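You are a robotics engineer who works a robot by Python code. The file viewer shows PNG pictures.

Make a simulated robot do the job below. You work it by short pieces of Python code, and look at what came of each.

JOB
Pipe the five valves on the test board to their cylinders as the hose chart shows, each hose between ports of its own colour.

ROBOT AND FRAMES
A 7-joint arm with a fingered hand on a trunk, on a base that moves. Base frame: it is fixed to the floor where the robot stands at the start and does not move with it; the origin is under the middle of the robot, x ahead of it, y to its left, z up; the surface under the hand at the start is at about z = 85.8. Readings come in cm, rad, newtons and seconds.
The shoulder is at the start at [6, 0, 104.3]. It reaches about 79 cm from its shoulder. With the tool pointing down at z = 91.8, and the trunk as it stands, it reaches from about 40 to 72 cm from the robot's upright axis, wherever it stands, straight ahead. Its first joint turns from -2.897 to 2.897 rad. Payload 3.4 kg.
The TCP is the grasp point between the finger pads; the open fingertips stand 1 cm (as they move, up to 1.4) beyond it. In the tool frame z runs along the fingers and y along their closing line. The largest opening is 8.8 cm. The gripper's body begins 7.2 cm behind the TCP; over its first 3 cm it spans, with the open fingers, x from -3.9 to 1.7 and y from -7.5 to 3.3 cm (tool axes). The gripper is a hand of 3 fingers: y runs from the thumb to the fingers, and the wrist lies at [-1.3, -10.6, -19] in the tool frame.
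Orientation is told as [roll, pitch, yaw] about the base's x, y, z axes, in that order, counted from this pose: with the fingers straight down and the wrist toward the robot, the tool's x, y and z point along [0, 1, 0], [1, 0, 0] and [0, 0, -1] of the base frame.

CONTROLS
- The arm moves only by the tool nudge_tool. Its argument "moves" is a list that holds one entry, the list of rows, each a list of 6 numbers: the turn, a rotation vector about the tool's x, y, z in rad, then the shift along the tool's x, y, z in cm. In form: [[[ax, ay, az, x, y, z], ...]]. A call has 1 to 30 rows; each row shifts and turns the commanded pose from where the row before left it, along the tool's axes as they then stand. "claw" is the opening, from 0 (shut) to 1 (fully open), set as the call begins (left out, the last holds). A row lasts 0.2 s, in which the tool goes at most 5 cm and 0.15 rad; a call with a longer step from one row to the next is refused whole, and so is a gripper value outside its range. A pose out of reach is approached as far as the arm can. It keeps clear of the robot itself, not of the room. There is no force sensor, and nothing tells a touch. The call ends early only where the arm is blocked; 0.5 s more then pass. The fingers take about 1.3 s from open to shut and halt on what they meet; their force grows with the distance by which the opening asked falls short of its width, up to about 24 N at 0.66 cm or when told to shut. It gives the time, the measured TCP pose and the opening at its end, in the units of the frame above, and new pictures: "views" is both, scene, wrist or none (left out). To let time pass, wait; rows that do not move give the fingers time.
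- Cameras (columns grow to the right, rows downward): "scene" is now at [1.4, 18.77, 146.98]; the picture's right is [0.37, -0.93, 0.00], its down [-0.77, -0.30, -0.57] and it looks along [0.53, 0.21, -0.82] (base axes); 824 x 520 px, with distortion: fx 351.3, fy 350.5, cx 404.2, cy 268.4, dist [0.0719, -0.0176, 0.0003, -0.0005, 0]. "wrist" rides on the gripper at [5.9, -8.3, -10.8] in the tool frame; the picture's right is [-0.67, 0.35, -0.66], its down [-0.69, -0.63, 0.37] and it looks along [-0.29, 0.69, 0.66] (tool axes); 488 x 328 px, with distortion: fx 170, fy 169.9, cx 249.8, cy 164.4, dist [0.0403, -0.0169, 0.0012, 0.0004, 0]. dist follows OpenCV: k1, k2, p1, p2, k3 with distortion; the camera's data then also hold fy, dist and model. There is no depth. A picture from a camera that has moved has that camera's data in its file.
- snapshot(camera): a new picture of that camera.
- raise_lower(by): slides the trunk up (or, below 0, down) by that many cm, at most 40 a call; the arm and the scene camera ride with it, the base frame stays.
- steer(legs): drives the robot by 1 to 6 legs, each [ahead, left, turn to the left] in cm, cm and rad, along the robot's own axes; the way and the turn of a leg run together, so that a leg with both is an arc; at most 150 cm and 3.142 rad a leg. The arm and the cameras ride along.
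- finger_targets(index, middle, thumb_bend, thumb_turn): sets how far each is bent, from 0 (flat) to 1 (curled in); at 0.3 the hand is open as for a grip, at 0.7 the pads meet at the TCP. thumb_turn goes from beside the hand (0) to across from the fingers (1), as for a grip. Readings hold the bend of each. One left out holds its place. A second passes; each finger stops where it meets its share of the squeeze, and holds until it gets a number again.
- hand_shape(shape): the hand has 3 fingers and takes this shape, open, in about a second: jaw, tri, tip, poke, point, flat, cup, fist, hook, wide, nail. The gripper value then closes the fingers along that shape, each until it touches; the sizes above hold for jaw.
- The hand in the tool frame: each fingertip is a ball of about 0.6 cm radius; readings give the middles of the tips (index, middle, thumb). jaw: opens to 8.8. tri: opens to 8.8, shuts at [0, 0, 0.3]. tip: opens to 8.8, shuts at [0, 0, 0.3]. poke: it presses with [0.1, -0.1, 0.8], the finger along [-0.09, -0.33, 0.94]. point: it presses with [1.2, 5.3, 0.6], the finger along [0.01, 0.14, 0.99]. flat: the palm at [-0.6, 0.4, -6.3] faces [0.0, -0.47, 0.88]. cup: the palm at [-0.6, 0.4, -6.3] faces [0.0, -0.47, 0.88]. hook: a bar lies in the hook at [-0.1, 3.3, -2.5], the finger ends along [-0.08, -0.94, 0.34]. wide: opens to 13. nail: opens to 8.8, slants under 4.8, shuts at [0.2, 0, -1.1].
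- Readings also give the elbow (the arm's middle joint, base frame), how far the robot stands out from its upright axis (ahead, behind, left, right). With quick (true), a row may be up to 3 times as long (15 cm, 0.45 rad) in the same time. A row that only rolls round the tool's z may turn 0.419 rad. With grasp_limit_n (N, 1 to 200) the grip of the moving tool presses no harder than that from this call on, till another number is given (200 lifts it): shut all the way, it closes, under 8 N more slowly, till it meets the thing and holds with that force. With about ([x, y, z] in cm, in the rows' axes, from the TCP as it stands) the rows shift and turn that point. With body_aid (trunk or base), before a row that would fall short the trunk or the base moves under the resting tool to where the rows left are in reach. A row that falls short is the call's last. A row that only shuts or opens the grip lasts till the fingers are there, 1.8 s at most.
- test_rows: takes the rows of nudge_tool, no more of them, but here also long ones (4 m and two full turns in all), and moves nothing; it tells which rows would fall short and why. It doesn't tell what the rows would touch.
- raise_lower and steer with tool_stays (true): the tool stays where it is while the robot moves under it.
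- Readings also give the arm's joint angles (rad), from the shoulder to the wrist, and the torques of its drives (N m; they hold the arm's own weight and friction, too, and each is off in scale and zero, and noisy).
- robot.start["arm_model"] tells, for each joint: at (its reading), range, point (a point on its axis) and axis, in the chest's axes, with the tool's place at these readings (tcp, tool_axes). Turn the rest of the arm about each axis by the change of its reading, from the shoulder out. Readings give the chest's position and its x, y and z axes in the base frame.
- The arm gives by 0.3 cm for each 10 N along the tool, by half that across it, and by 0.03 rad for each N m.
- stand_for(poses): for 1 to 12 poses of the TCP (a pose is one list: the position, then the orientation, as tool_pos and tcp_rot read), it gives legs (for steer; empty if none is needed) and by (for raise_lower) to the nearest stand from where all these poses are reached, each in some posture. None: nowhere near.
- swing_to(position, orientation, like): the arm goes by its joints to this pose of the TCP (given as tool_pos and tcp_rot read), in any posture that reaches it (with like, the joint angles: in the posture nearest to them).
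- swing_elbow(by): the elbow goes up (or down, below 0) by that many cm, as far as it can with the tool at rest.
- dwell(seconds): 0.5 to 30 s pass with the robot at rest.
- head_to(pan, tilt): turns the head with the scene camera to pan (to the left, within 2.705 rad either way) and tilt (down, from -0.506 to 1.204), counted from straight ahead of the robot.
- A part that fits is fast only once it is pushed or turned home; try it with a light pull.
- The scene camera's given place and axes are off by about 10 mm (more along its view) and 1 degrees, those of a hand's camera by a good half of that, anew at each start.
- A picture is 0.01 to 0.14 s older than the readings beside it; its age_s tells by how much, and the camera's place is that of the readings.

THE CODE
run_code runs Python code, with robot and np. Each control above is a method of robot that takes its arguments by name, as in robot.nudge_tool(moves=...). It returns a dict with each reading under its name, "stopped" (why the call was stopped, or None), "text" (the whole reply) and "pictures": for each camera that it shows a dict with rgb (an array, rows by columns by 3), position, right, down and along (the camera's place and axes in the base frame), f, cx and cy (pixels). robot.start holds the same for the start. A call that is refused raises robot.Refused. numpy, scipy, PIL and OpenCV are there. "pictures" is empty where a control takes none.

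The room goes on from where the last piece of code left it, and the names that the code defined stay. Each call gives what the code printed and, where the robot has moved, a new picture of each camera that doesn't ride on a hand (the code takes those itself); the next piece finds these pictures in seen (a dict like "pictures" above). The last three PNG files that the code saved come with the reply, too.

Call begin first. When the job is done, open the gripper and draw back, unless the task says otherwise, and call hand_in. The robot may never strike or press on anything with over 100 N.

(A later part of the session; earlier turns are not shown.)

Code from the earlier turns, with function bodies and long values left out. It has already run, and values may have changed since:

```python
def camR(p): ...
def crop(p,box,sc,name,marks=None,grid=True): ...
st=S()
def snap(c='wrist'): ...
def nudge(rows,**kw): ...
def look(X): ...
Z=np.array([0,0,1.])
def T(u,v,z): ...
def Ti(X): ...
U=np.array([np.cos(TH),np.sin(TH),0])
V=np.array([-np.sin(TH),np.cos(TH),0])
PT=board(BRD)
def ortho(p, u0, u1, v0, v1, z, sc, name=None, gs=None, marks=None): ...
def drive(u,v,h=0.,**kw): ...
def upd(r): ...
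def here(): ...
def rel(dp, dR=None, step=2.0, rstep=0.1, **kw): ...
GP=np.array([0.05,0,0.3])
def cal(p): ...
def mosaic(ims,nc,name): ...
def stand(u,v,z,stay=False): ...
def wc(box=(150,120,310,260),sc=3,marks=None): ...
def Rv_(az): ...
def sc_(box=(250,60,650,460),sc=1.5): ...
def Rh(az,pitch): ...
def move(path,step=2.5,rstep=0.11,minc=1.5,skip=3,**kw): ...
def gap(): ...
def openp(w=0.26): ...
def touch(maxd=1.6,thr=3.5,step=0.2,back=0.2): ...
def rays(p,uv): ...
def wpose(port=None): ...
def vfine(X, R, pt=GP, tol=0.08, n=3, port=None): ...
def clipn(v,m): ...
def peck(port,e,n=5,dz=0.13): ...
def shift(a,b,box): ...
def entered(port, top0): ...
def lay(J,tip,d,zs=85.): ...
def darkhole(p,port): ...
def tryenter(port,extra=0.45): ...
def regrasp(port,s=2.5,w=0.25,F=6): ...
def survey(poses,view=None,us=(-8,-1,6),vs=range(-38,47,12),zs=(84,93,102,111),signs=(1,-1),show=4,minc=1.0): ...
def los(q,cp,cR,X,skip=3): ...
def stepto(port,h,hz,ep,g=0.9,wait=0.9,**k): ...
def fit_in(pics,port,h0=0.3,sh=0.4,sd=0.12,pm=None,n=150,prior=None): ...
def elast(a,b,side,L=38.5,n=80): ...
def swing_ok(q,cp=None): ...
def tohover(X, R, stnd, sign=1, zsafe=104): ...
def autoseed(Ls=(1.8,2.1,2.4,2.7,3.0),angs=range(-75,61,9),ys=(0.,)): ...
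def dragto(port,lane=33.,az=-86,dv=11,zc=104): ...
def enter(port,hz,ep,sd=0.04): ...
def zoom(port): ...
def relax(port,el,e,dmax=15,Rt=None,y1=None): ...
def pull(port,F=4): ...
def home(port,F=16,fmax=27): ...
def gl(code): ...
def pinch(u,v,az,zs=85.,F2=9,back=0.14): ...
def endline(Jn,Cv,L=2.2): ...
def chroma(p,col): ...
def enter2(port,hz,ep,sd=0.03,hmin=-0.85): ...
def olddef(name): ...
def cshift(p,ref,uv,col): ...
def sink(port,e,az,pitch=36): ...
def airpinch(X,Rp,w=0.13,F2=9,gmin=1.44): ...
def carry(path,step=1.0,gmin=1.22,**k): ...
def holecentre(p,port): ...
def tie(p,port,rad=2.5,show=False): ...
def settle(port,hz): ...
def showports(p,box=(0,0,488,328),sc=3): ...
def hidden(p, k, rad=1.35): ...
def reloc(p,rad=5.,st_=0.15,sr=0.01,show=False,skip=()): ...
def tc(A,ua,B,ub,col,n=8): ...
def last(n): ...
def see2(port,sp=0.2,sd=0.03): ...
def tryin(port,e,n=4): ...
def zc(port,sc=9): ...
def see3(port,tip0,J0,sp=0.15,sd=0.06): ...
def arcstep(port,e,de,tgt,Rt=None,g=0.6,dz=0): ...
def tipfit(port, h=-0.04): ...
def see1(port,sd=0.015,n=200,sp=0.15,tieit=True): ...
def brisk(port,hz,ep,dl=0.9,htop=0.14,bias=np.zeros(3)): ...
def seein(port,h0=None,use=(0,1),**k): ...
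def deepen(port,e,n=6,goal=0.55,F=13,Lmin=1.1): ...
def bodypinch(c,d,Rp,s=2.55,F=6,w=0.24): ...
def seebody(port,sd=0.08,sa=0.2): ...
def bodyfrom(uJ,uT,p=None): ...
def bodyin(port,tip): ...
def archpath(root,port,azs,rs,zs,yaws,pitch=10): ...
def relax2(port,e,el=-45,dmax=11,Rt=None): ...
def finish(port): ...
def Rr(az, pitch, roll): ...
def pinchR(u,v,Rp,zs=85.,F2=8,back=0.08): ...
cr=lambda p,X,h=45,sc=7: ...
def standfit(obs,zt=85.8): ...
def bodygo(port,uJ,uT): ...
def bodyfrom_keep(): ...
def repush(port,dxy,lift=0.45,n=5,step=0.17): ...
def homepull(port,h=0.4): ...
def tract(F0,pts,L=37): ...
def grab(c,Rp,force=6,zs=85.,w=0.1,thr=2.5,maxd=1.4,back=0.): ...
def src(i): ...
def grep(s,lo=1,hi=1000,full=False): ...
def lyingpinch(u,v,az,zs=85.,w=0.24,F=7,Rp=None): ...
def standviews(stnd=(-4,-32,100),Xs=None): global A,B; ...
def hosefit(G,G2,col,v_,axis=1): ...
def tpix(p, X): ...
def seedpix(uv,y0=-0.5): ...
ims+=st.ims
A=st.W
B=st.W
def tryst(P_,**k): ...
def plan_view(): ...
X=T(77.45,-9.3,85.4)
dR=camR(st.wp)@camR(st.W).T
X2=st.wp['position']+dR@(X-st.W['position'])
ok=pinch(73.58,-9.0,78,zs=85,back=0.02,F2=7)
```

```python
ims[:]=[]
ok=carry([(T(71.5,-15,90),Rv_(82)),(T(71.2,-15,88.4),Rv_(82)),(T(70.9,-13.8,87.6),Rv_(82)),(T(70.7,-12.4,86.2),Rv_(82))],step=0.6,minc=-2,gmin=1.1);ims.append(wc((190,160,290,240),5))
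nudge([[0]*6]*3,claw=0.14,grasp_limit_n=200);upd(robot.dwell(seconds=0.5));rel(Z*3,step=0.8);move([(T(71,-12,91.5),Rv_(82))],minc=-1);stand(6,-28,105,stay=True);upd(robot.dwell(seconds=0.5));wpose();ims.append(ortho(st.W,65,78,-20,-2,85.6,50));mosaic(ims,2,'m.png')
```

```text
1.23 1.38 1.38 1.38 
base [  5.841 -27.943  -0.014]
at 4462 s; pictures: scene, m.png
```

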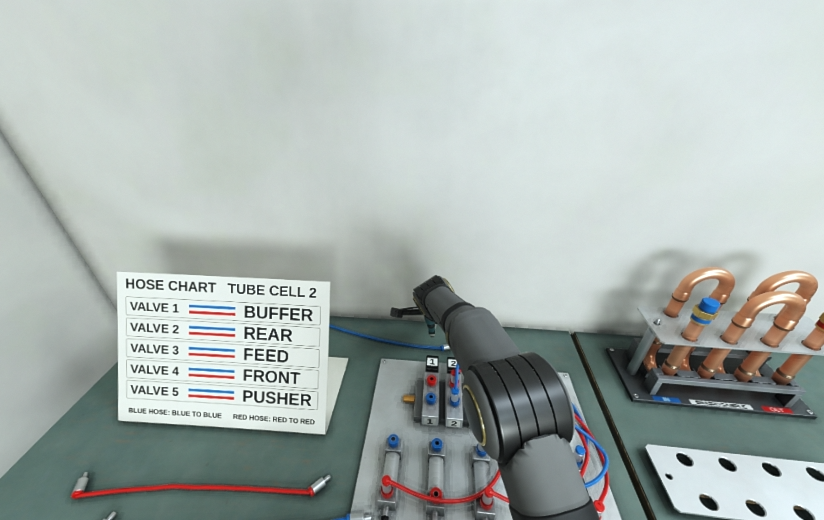

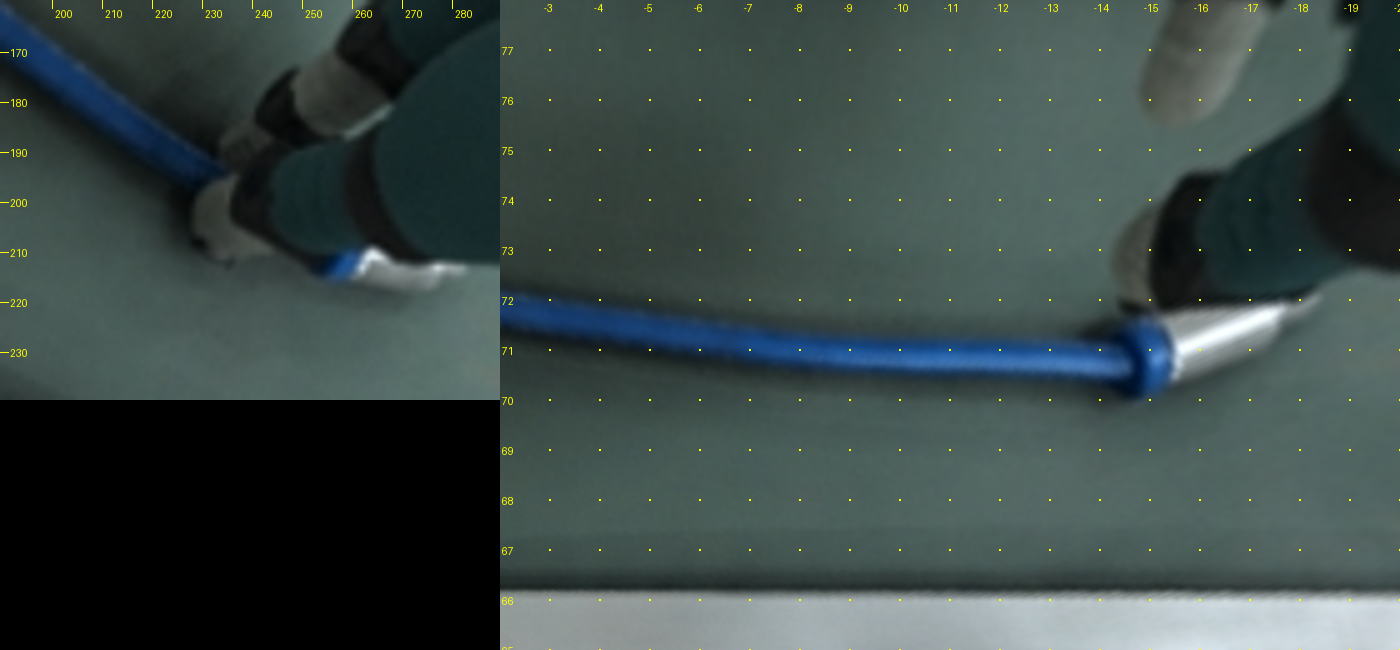

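```python
ok=pinch(70.8,-12.6,90,zs=85,back=0.04,F2=7);print(ok,st.r['fingertips'])
if ok:
    ok=carry([(T(71,-13.5,94),Rv_(88)),(T(71.3,-15,102),Rv_(86))],step=1.2,minc=-1.5,gmin=1.2);ims.append(wc((190,160,290,240),5));ims.append(sc_((250,180,520,380),2.4));print(st.r['fingertips']);mosaic(ims,3,'m.png')
```

```text
touch at z 85.64 F 3.9
err [ 0.11 -0.08 -0.04] open 2.22
gap 1.73 [[0.08, 0.94, 0.2], [-0.7, -0.17, -4.92], [0.02, -0.79, 0.23]]
1.73 1.73 1.55
True [[0.14, 0.99, 0.32], [-0.7, -0.17, -4.92], [0.02, -0.56, 0.18]]
1.58 1.58 
[[0.13, 0.87, 0.28], [-0.7, -0.17, -4.92], [0.05, -0.71, 0.24]]
at 4483 s; pictures: scene, m.png
```

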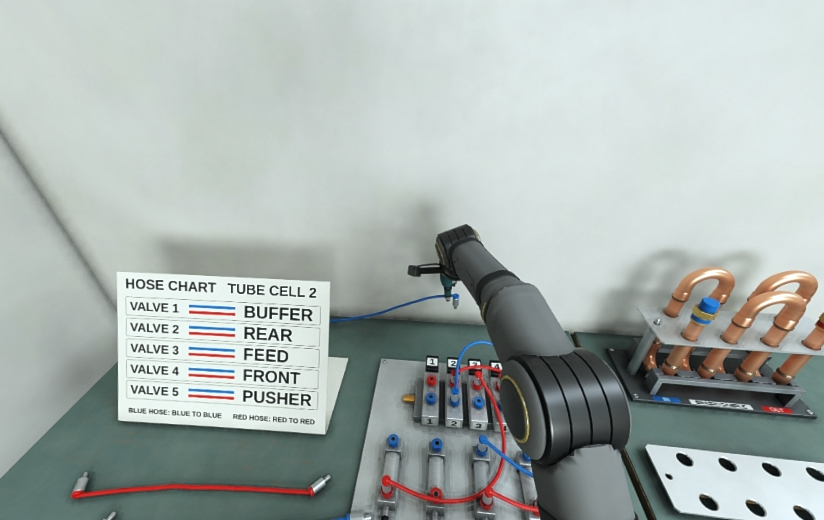

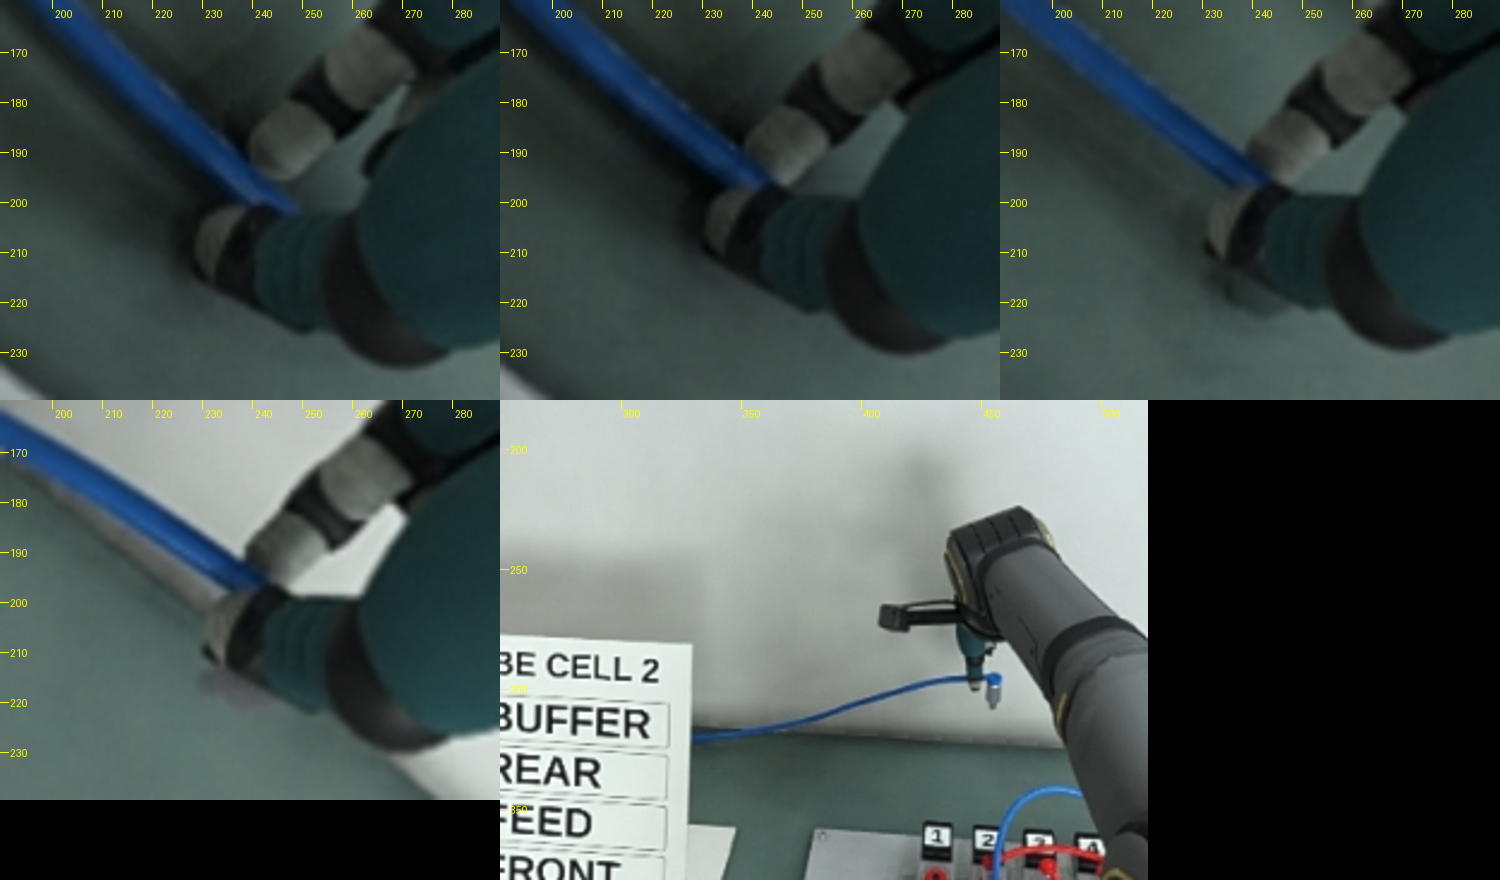

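```python
ims[:]=[];Rq=Rr(88,0,12);stand(6,-28,111,stay=True)
ok=carry([(T(71.5,-18,110),Rr(87,0,5)),(T(71,-20,118),Rr(88,0,9)),(T(69.5,-20,124),Rq),(T(67,-16,129),Rq)],step=1.1,minc=-1.5,gmin=1.3);upd(robot.dwell(seconds=1));ims.append(sc_((250,80,560,420),2.0))
if ok:
    ok=carry([(T(62,-9,131),Rq),(T(50,-8,131),Rq)],step=1.0,minc=0,gmin=1.3);look(T(48,0,105));ims.append(sc_((250,80,560,420),2.0))
mosaic(ims,3,'m.png')
```

```text
1.58 1.58 1.58 1.58 
1.58 1.58
at 4505 s; pictures: scene, m.png
```

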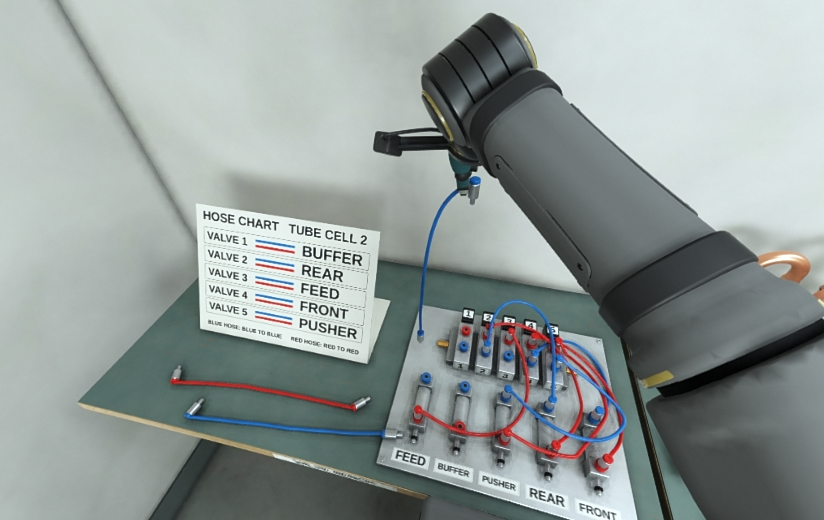

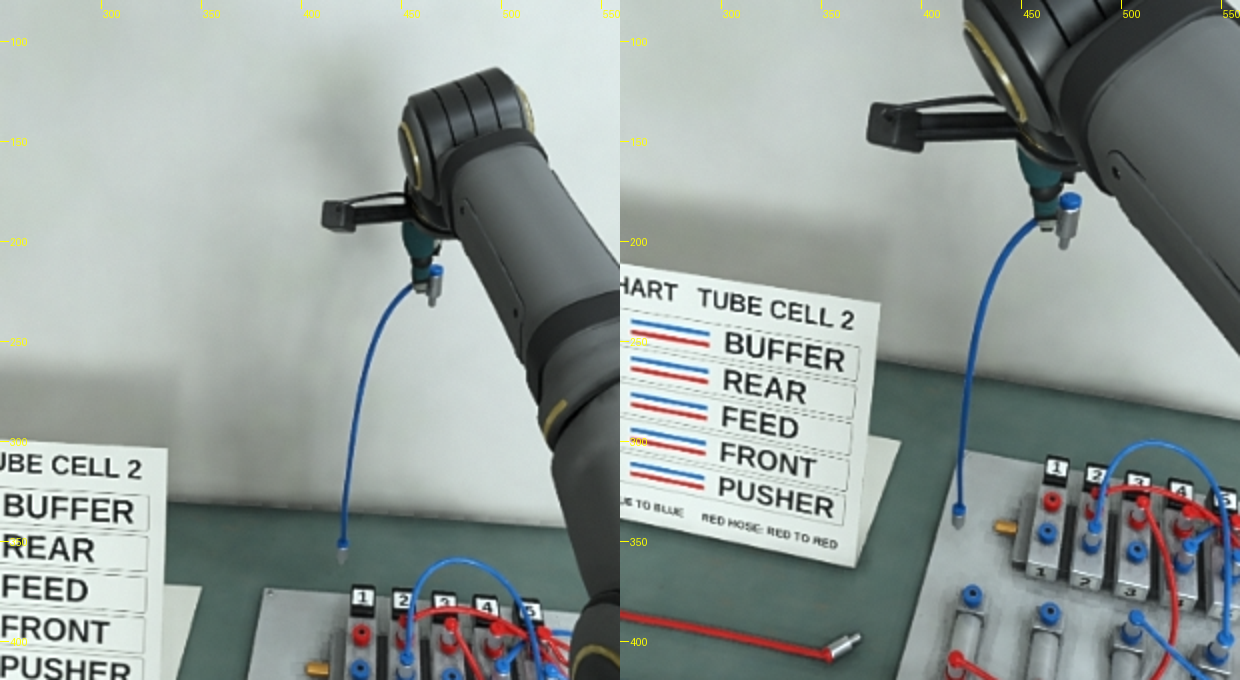

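```python
ims[:]=[]
ok=carry([(T(49,-4.5,131),Rq)],step=1.0,minc=0,gmin=1.3);drive(-5,-24,tool_stays=True)
ok=ok and carry([(T(41,-3.5,130),Rq),(T(40.5,4,129),Rr(85,0,8))],step=1.0,minc=0,gmin=1.3)
drive(-4,-5);look(T(40,22,92));print(Ti(st.p));upd(robot.dwell(seconds=1.5))
def plan_view(v0=-12,v1=48):
    S=reloc(cal(snap('scene')),2.,0.1,0.003);return ortho(S,24,52,v0,v1,85.6,15,None,gs=5)
for p_ in [(41,23.5,126.3),(41,20,123)]:
    ok=ok and carry([(T(*p_),Rr(85,0,6))],step=0.8,minc=0,gmin=1.3);upd(robot.dwell(seconds=0.6));ims.append(plan_view());here();ims.append(ortho(st.wp,24,52,-12,48,85.6,15,None,gs=5))
mosaic(ims,2,'m.png');print(st.q.round(2))
```

```text
1.58 
base [ -5.055 -24.138  -0.01 ]
1.58 1.58 
base [-3.76  -5.069 -0.008]
[ 41.495  23.047 129.02 ]
1.58 
1.58 
[-0.56  0.07  0.22  1.48 -0.63  1.13  0.99]
at 4530 s; pictures: scene, m.png
```

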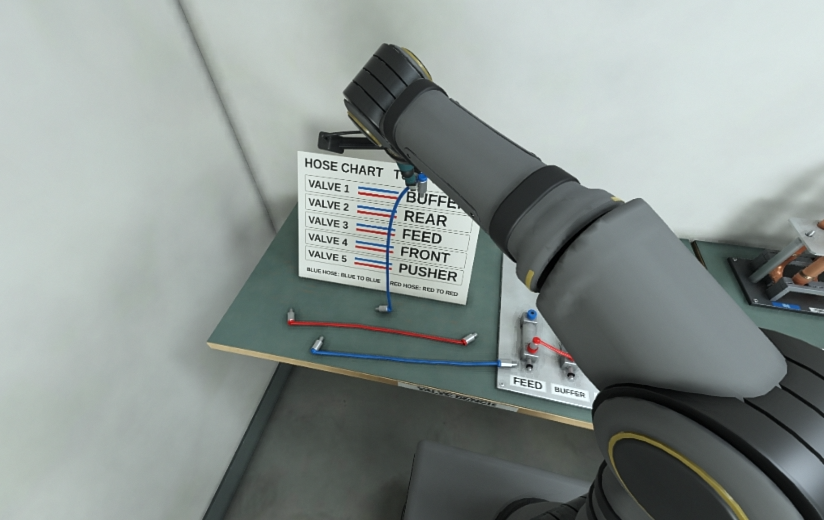

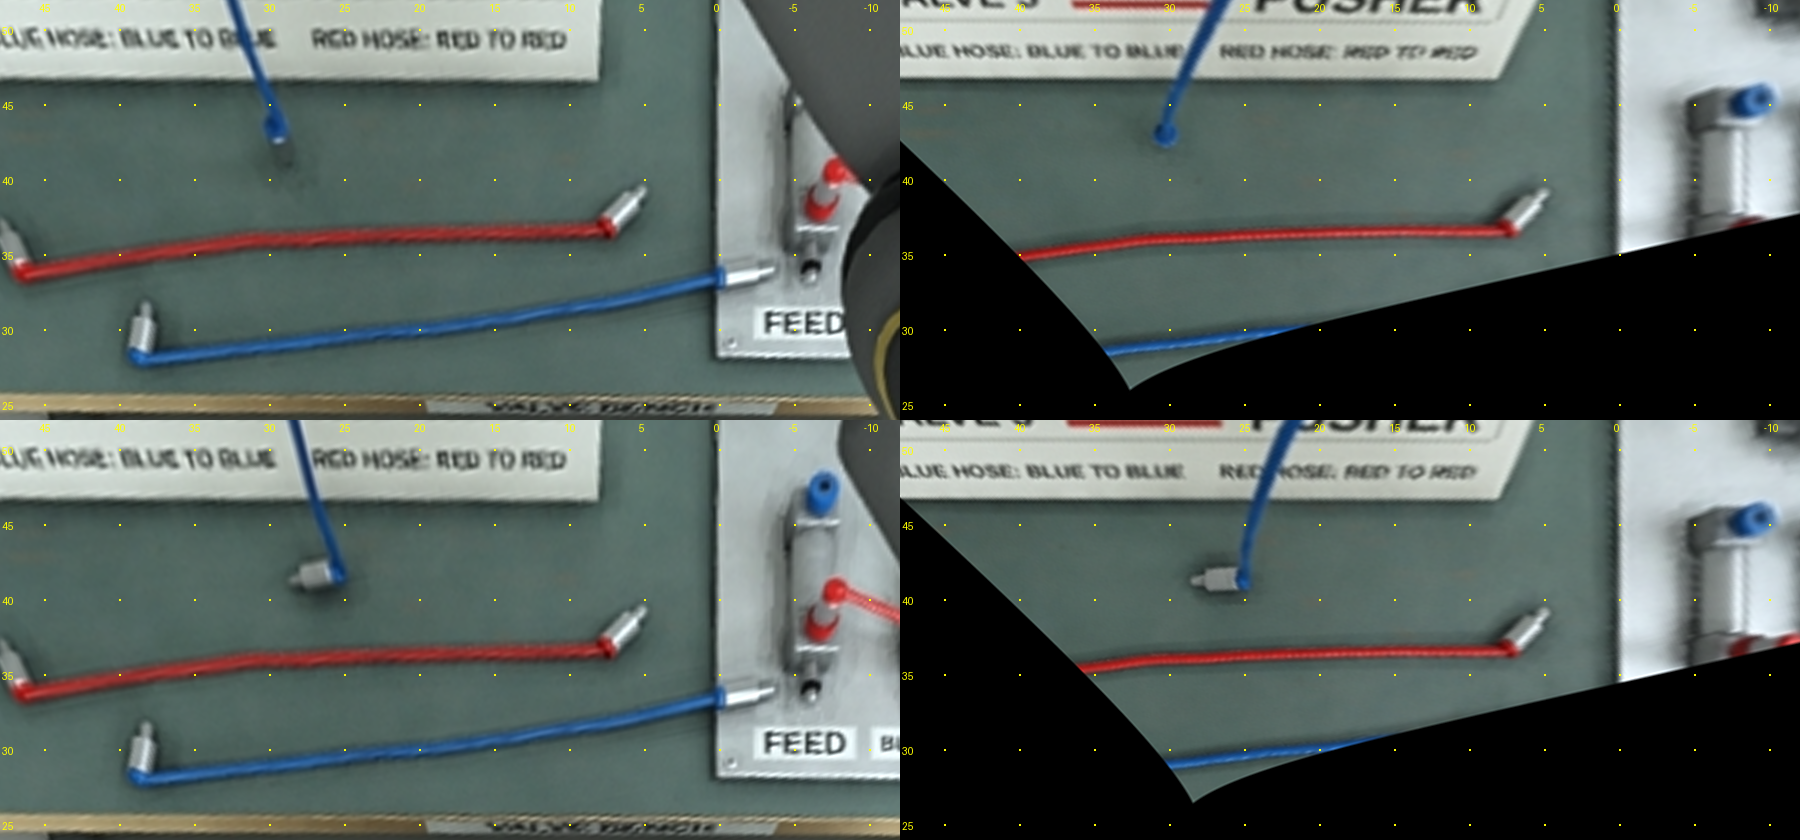

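```python
ims[:]=[]
ok=carry([(T(41,14,120),Rr(86,0,5)),(T(41,6.5,115),Rr(87,0,4))],step=0.9,minc=0,gmin=1.3)
stand(-3,-34,100,stay=True);look(T(40,5,88));print(Ti(st.p))
ok=ok and carry([(T(41,0.5,110),Rr(88,0,3)),(T(41,-4,104),Rv_(89)),(T(40.8,-7.5,97),Rv_(90)),(T(40.8,-7.9,92.5),Rv_(90))],step=0.9,minc=-1,gmin=1.3);upd(robot.dwell(seconds=0.8))
ims.append(plan_view());wpose();ims.append(crop(st.W,(170,140,310,260),5,None));print(Ti(st.tp+st.tR@GP),st.r['fingertips']);ims.append(sc_((400,220,540,340),4.5))
mosaic(ims,2,'m.png');print(st.q.round(2))
```

```text
1.58 1.58 
base [ -3.131 -35.335  -0.003]
[ 40.845   5.607 115.08 ]
1.58 1.58 1.58 1.58 
[40.825 -7.822 91.941] [[0.13, 0.87, 0.28], [-0.7, -0.17, -4.92], [0.05, -0.71, 0.24]]
[-0.6   0.27  0.19  1.91 -0.87  0.65  1.4 ]
at 4564 s; pictures: scene, m.png
```

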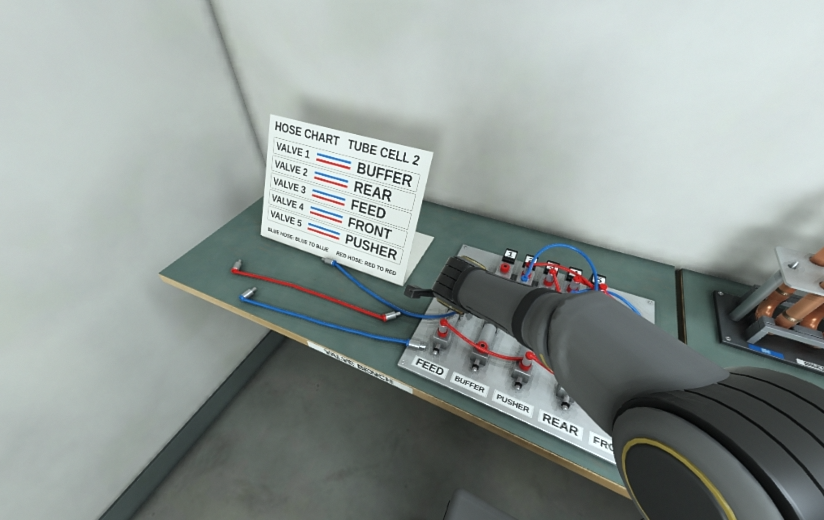

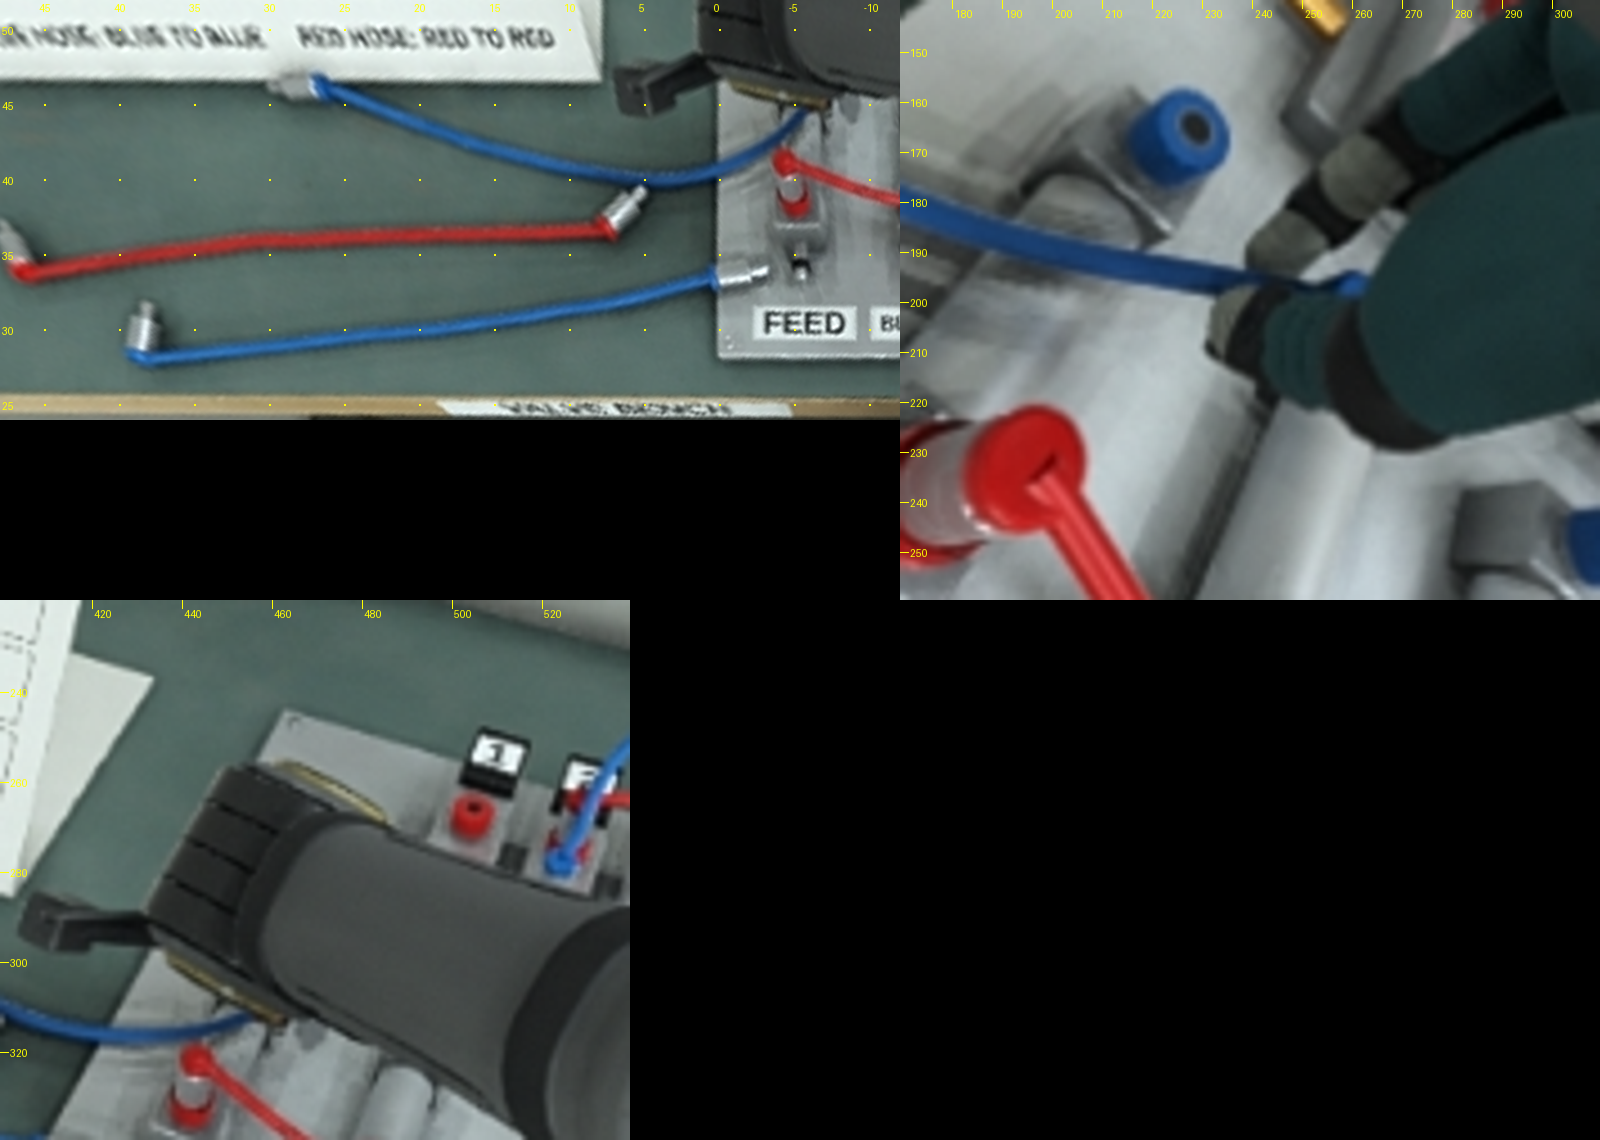

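```python
ims[:]=[];Rq=Rh(90,-22)
ok=carry([(T(40.8,-8.0,92.3),Rq)],step=0.6,minc=-3,gmin=1.3);upd(robot.dwell(seconds=0.8));ims.append(wc((170,140,310,260),4.4))
e=vfine(T(40.7,-8.1,90.2),Rq);upd(robot.dwell(seconds=0.8));print(e,gap());ims.append(wc((170,140,310,260),4.4))
e=vfine(T(40.7,-8.05,89.0),Rq);print(e,gap());ims.append(wc((170,140,310,260),4.4));ims.append(plan_view())
mosaic(ims,3,'m.png')
```

```text
1.58 
[-0.045 -0.018  0.032] 1.58
[-0.027  0.03  -0.017] 1.58
at 4573 s; pictures: scene, m.png
```

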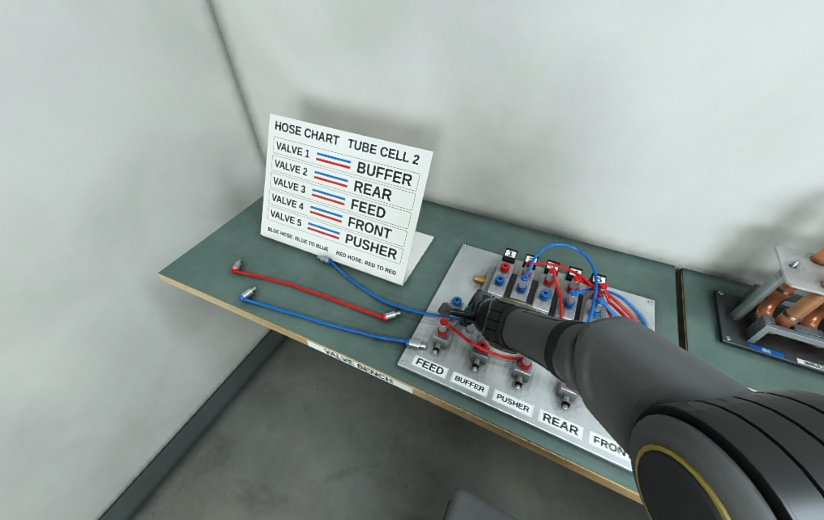

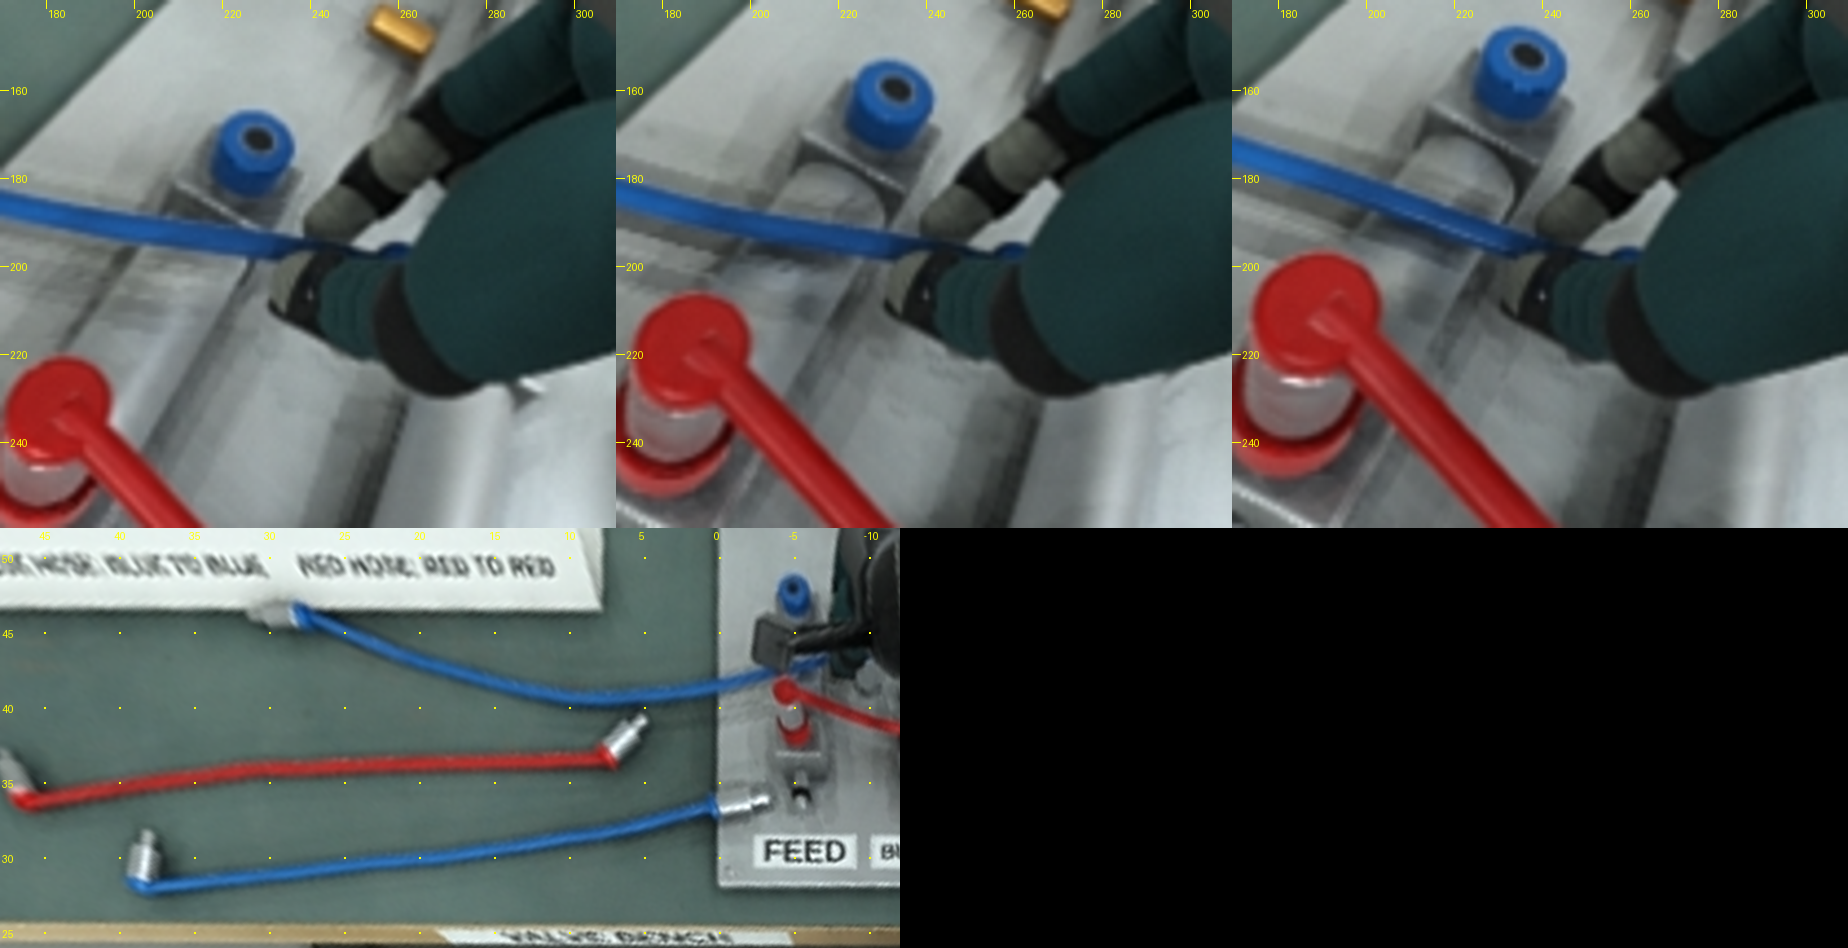

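```python
ims[:]=[];openp(0.18);ims.append(wc((170,140,310,260),4.4));move([(st.p+Z*2+V*0.3,st.R)],step=0.6,minc=-3);ims.append(wc((170,140,310,260),4.4));move([(st.p+Z*4,st.R)],step=1,minc=-3);mosaic(ims,2,'a.png')
def standviews2(Xs=None):
    global A,B
    Xs=T(40.7,-10.1,88.3) if Xs is None else Xs
    move([(T(43.5,-11,96.5),Rv_(90)),(T(43.5,-11,94.5),Rv_(90))],minc=0);upd(robot.dwell(seconds=0.5));wpose();A=st.W
    move([(T(42,-15,94.5),Rv_(90))],minc=0);upd(robot.dwell(seconds=0.5));wpose();B=st.W
    mosaic([cr(A,Xs,35,10),cr(B,Xs,35,10)],2,'m.png');print(list(A.get('m',[])),list(B.get('m',[])))
standviews2()
```

```text
['c1b', 'c2r', 'v1b', 'v1r'] ['c1b', 'c2b', 'c2r', 'v1b', 'v1r']
at 4580 s; pictures: scene, a.png, m.png
```

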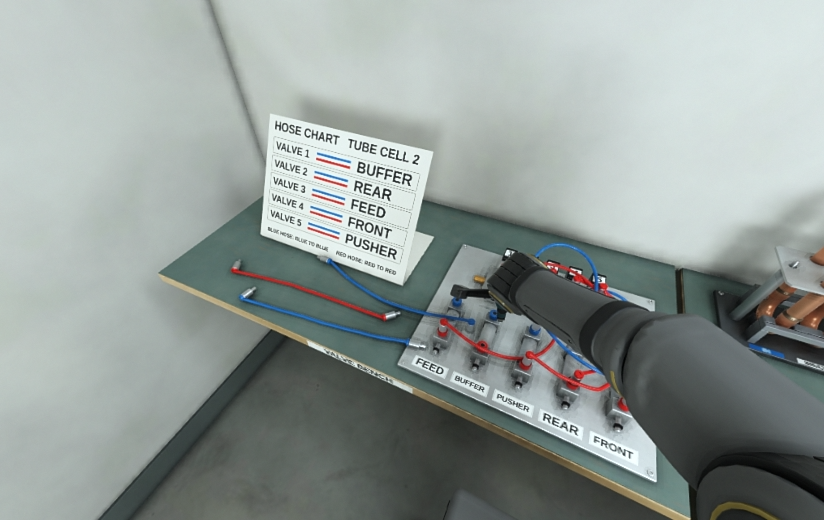

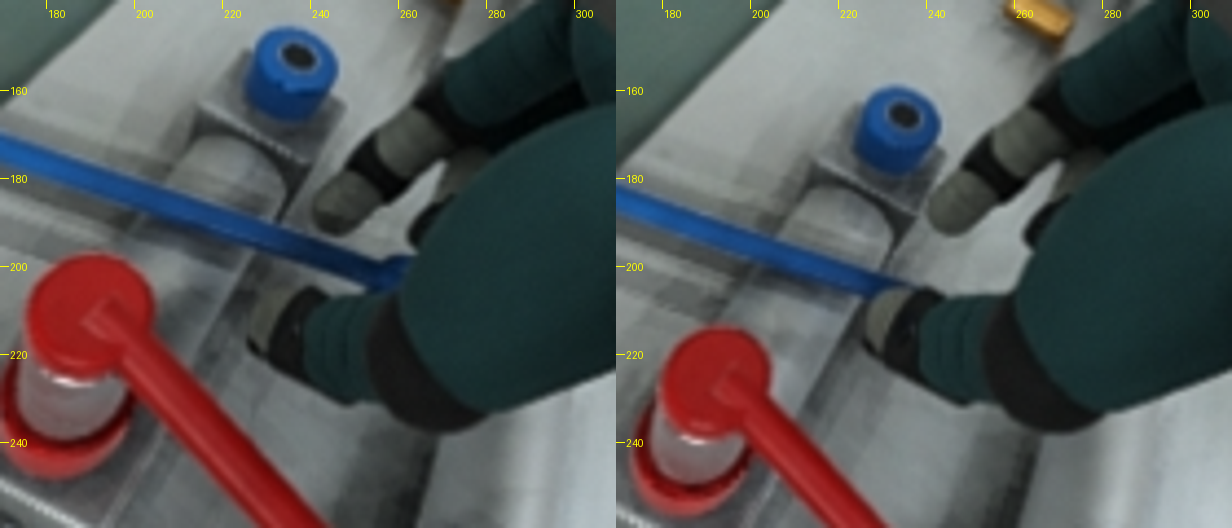

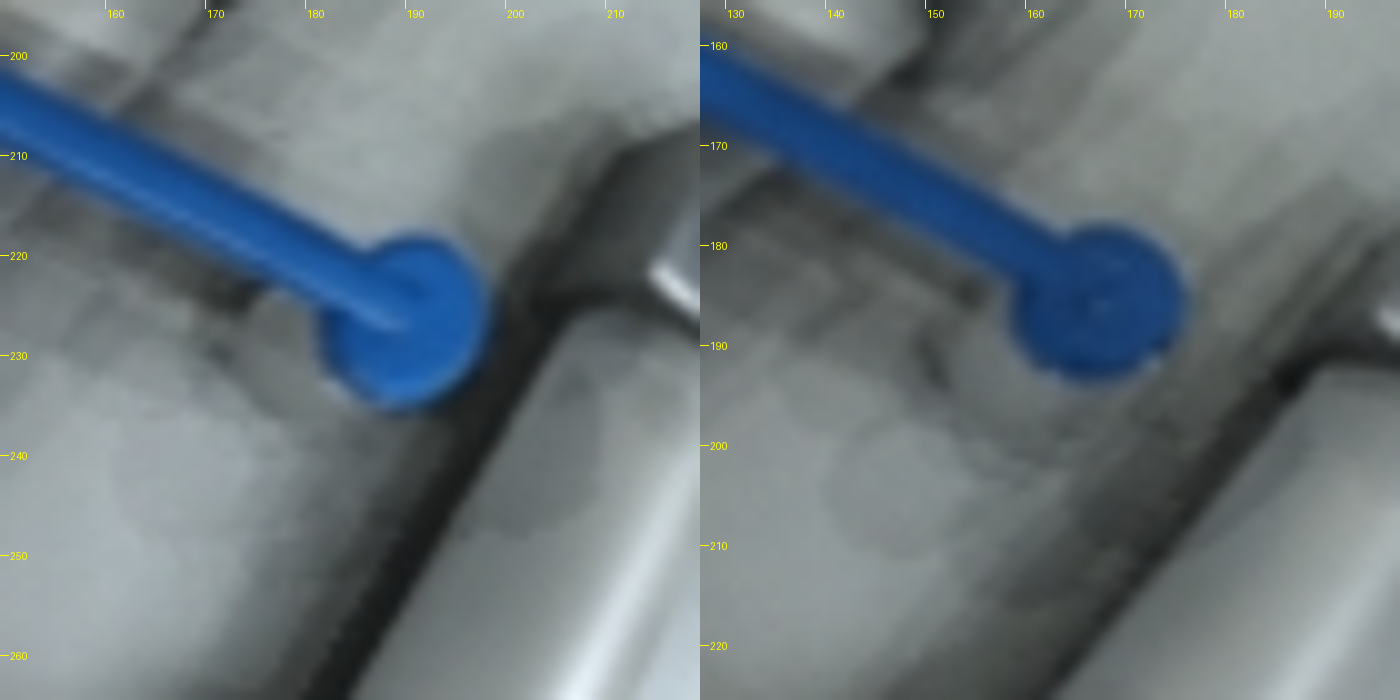

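```python
Jn,d0=standfit([(A,(190.6,226.3),(180.3,229.5)),(B,(167.8,185.2),(160.5,193.0))])
ims[:]=[];st.held=False
def takebody(Jn,d0,bias=0.15):
    ims[:]=[];st.held=False
    ok=bodypinch(Jn+d0*1.57+V*bias,d0,Rv_(92),s=2.6,w=0.22)
    if ok:
        rel(Z*1.0,step=0.4);nudge([[0]*6],claw=0,grasp_limit_n=10);ims.append(wc((190,160,280,230),6.4));print(gap())
        rel(Z*3.0,step=0.8);ims.append(wc((190,160,280,230),6.4));print(gap())
    mosaic(ims,2,'m.png');st.bd=Rv_(92).T@d0;return ok
takebody(Jn,d0)
```

```text
J [40.82 -9.9  89.66] d [ 0.04 -0.04 -1.  ] res [ 0.1 -0.3  0.6  0.2 -0.1  0.3 -0.5 -0.3 -0. ]
err [ 0.08  0.   -0.05] ['c1b', 'c2r']
gap 2.22 [[0.08, 1.03, 0.31], [-0.61, -0.29, -4.84], [-0.05, -1.19, 0.26]]
2.1799999999999997
2.2199999999999998
at 4591 s; pictures: scene, m.png
```

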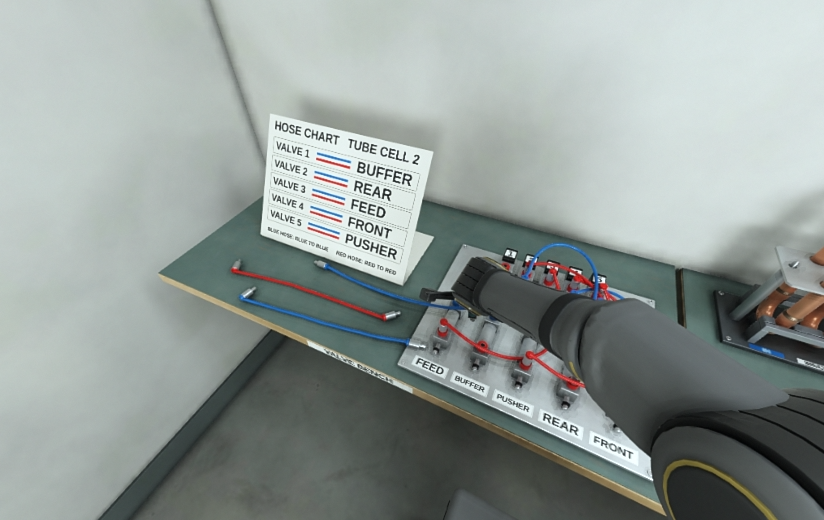

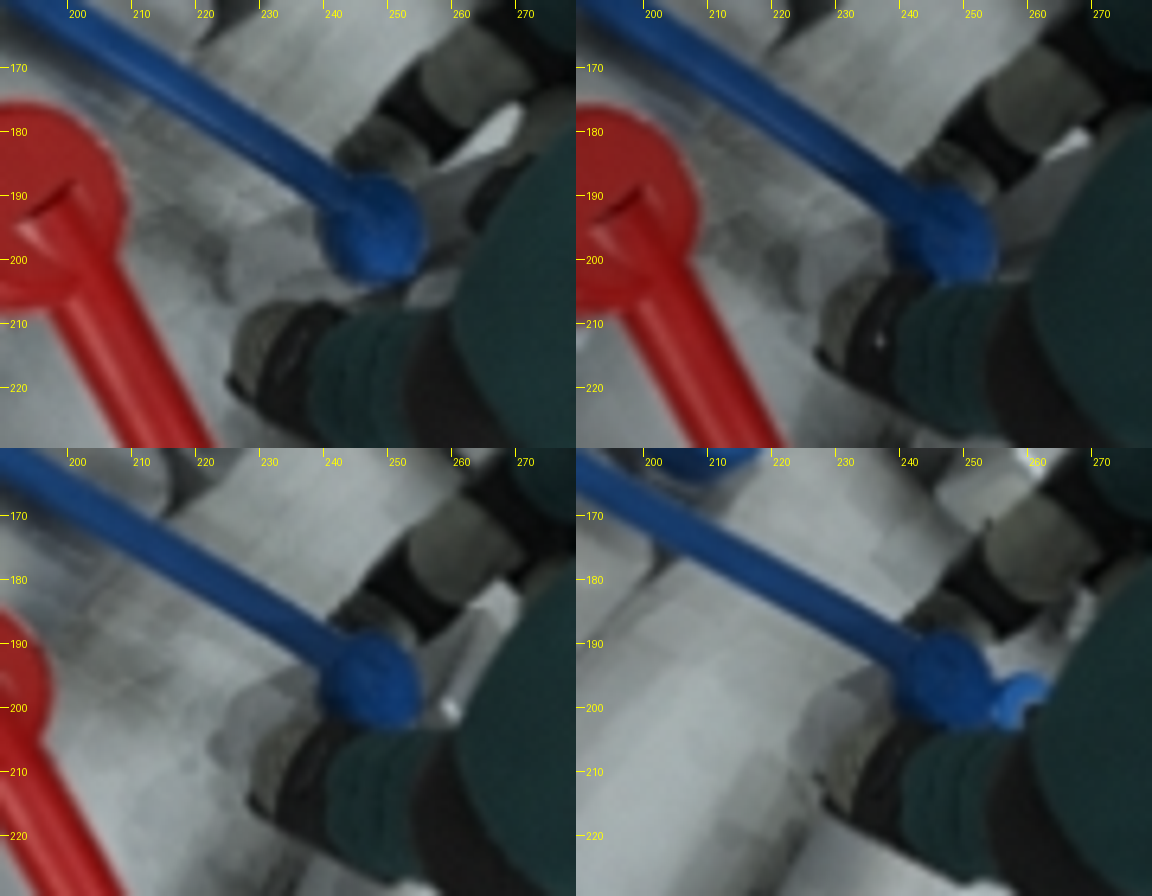

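```python
port='v3b';Rq=Rv_(92)
PC_=[(T(40,-12,97),Rq),(T(37,-23,100),Rq),(T(45,-23,100.5),Rq),(T(52.6,-22,100),Rq),(PT[port]+Z*4.9+T(0.5,-0.5,0),Rq)]
o=tryst([(st.p,st.R)]+PC_+[(PT[port]+Z*1.4,Rq)],us=(-3,2,6),vs=(-38,-32,-10,0),zs=(93,100),show=4)
stand(2,-38,98,stay=True)
ok=carry(PC_,gmin=1.8,minc=-3)
upd(robot.dwell(seconds=0.6));st.tb.pop(port,None);wpose(port);print(st.r['fingertips'],list(st.W.get('m',[])))
mosaic([crop(st.W,(190,160,280,240),10,None),crop(st.W,(40,40,340,300),3,None),plan_view()],2,'m.png')
```

```text
1.93 (-3, 0, 100) 1 0.35 0.47 (3.9, 'valves', 3) [ 0.45  0.49 -0.12  1.5   0.63  0.69 -0.97] 
    1.93 (2, -38, 93) 1 0.46 0.67 (3.9, 'valves', 3) [-0.79  0.12 -0.4   1.78 -0.29  0.67  0.55] 
    1.92 (-3, -38, 93) 1 0.59 0.69 (3.9, 'valves', 3) [-0.6   0.3  -0.28  1.55 -0.18  0.69  0.42] 
    1.91 (-3, -38, 100) 1 0.39 0.49 (3.9, 'valves', 3) [-0.58  0.37 -0.25  1.69 -0.23  0.49  0.51] 
base [  2.044 -37.919   0.005]
2.14 2.19 2.24 2.17 2.17 
[[0.09, 1.01, 0.29], [-0.65, -0.16, -4.86], [-0.05, -1.16, 0.22]] ['c2b', 'v1b', 'v1r']
at 4606 s; pictures: scene, m.png
```

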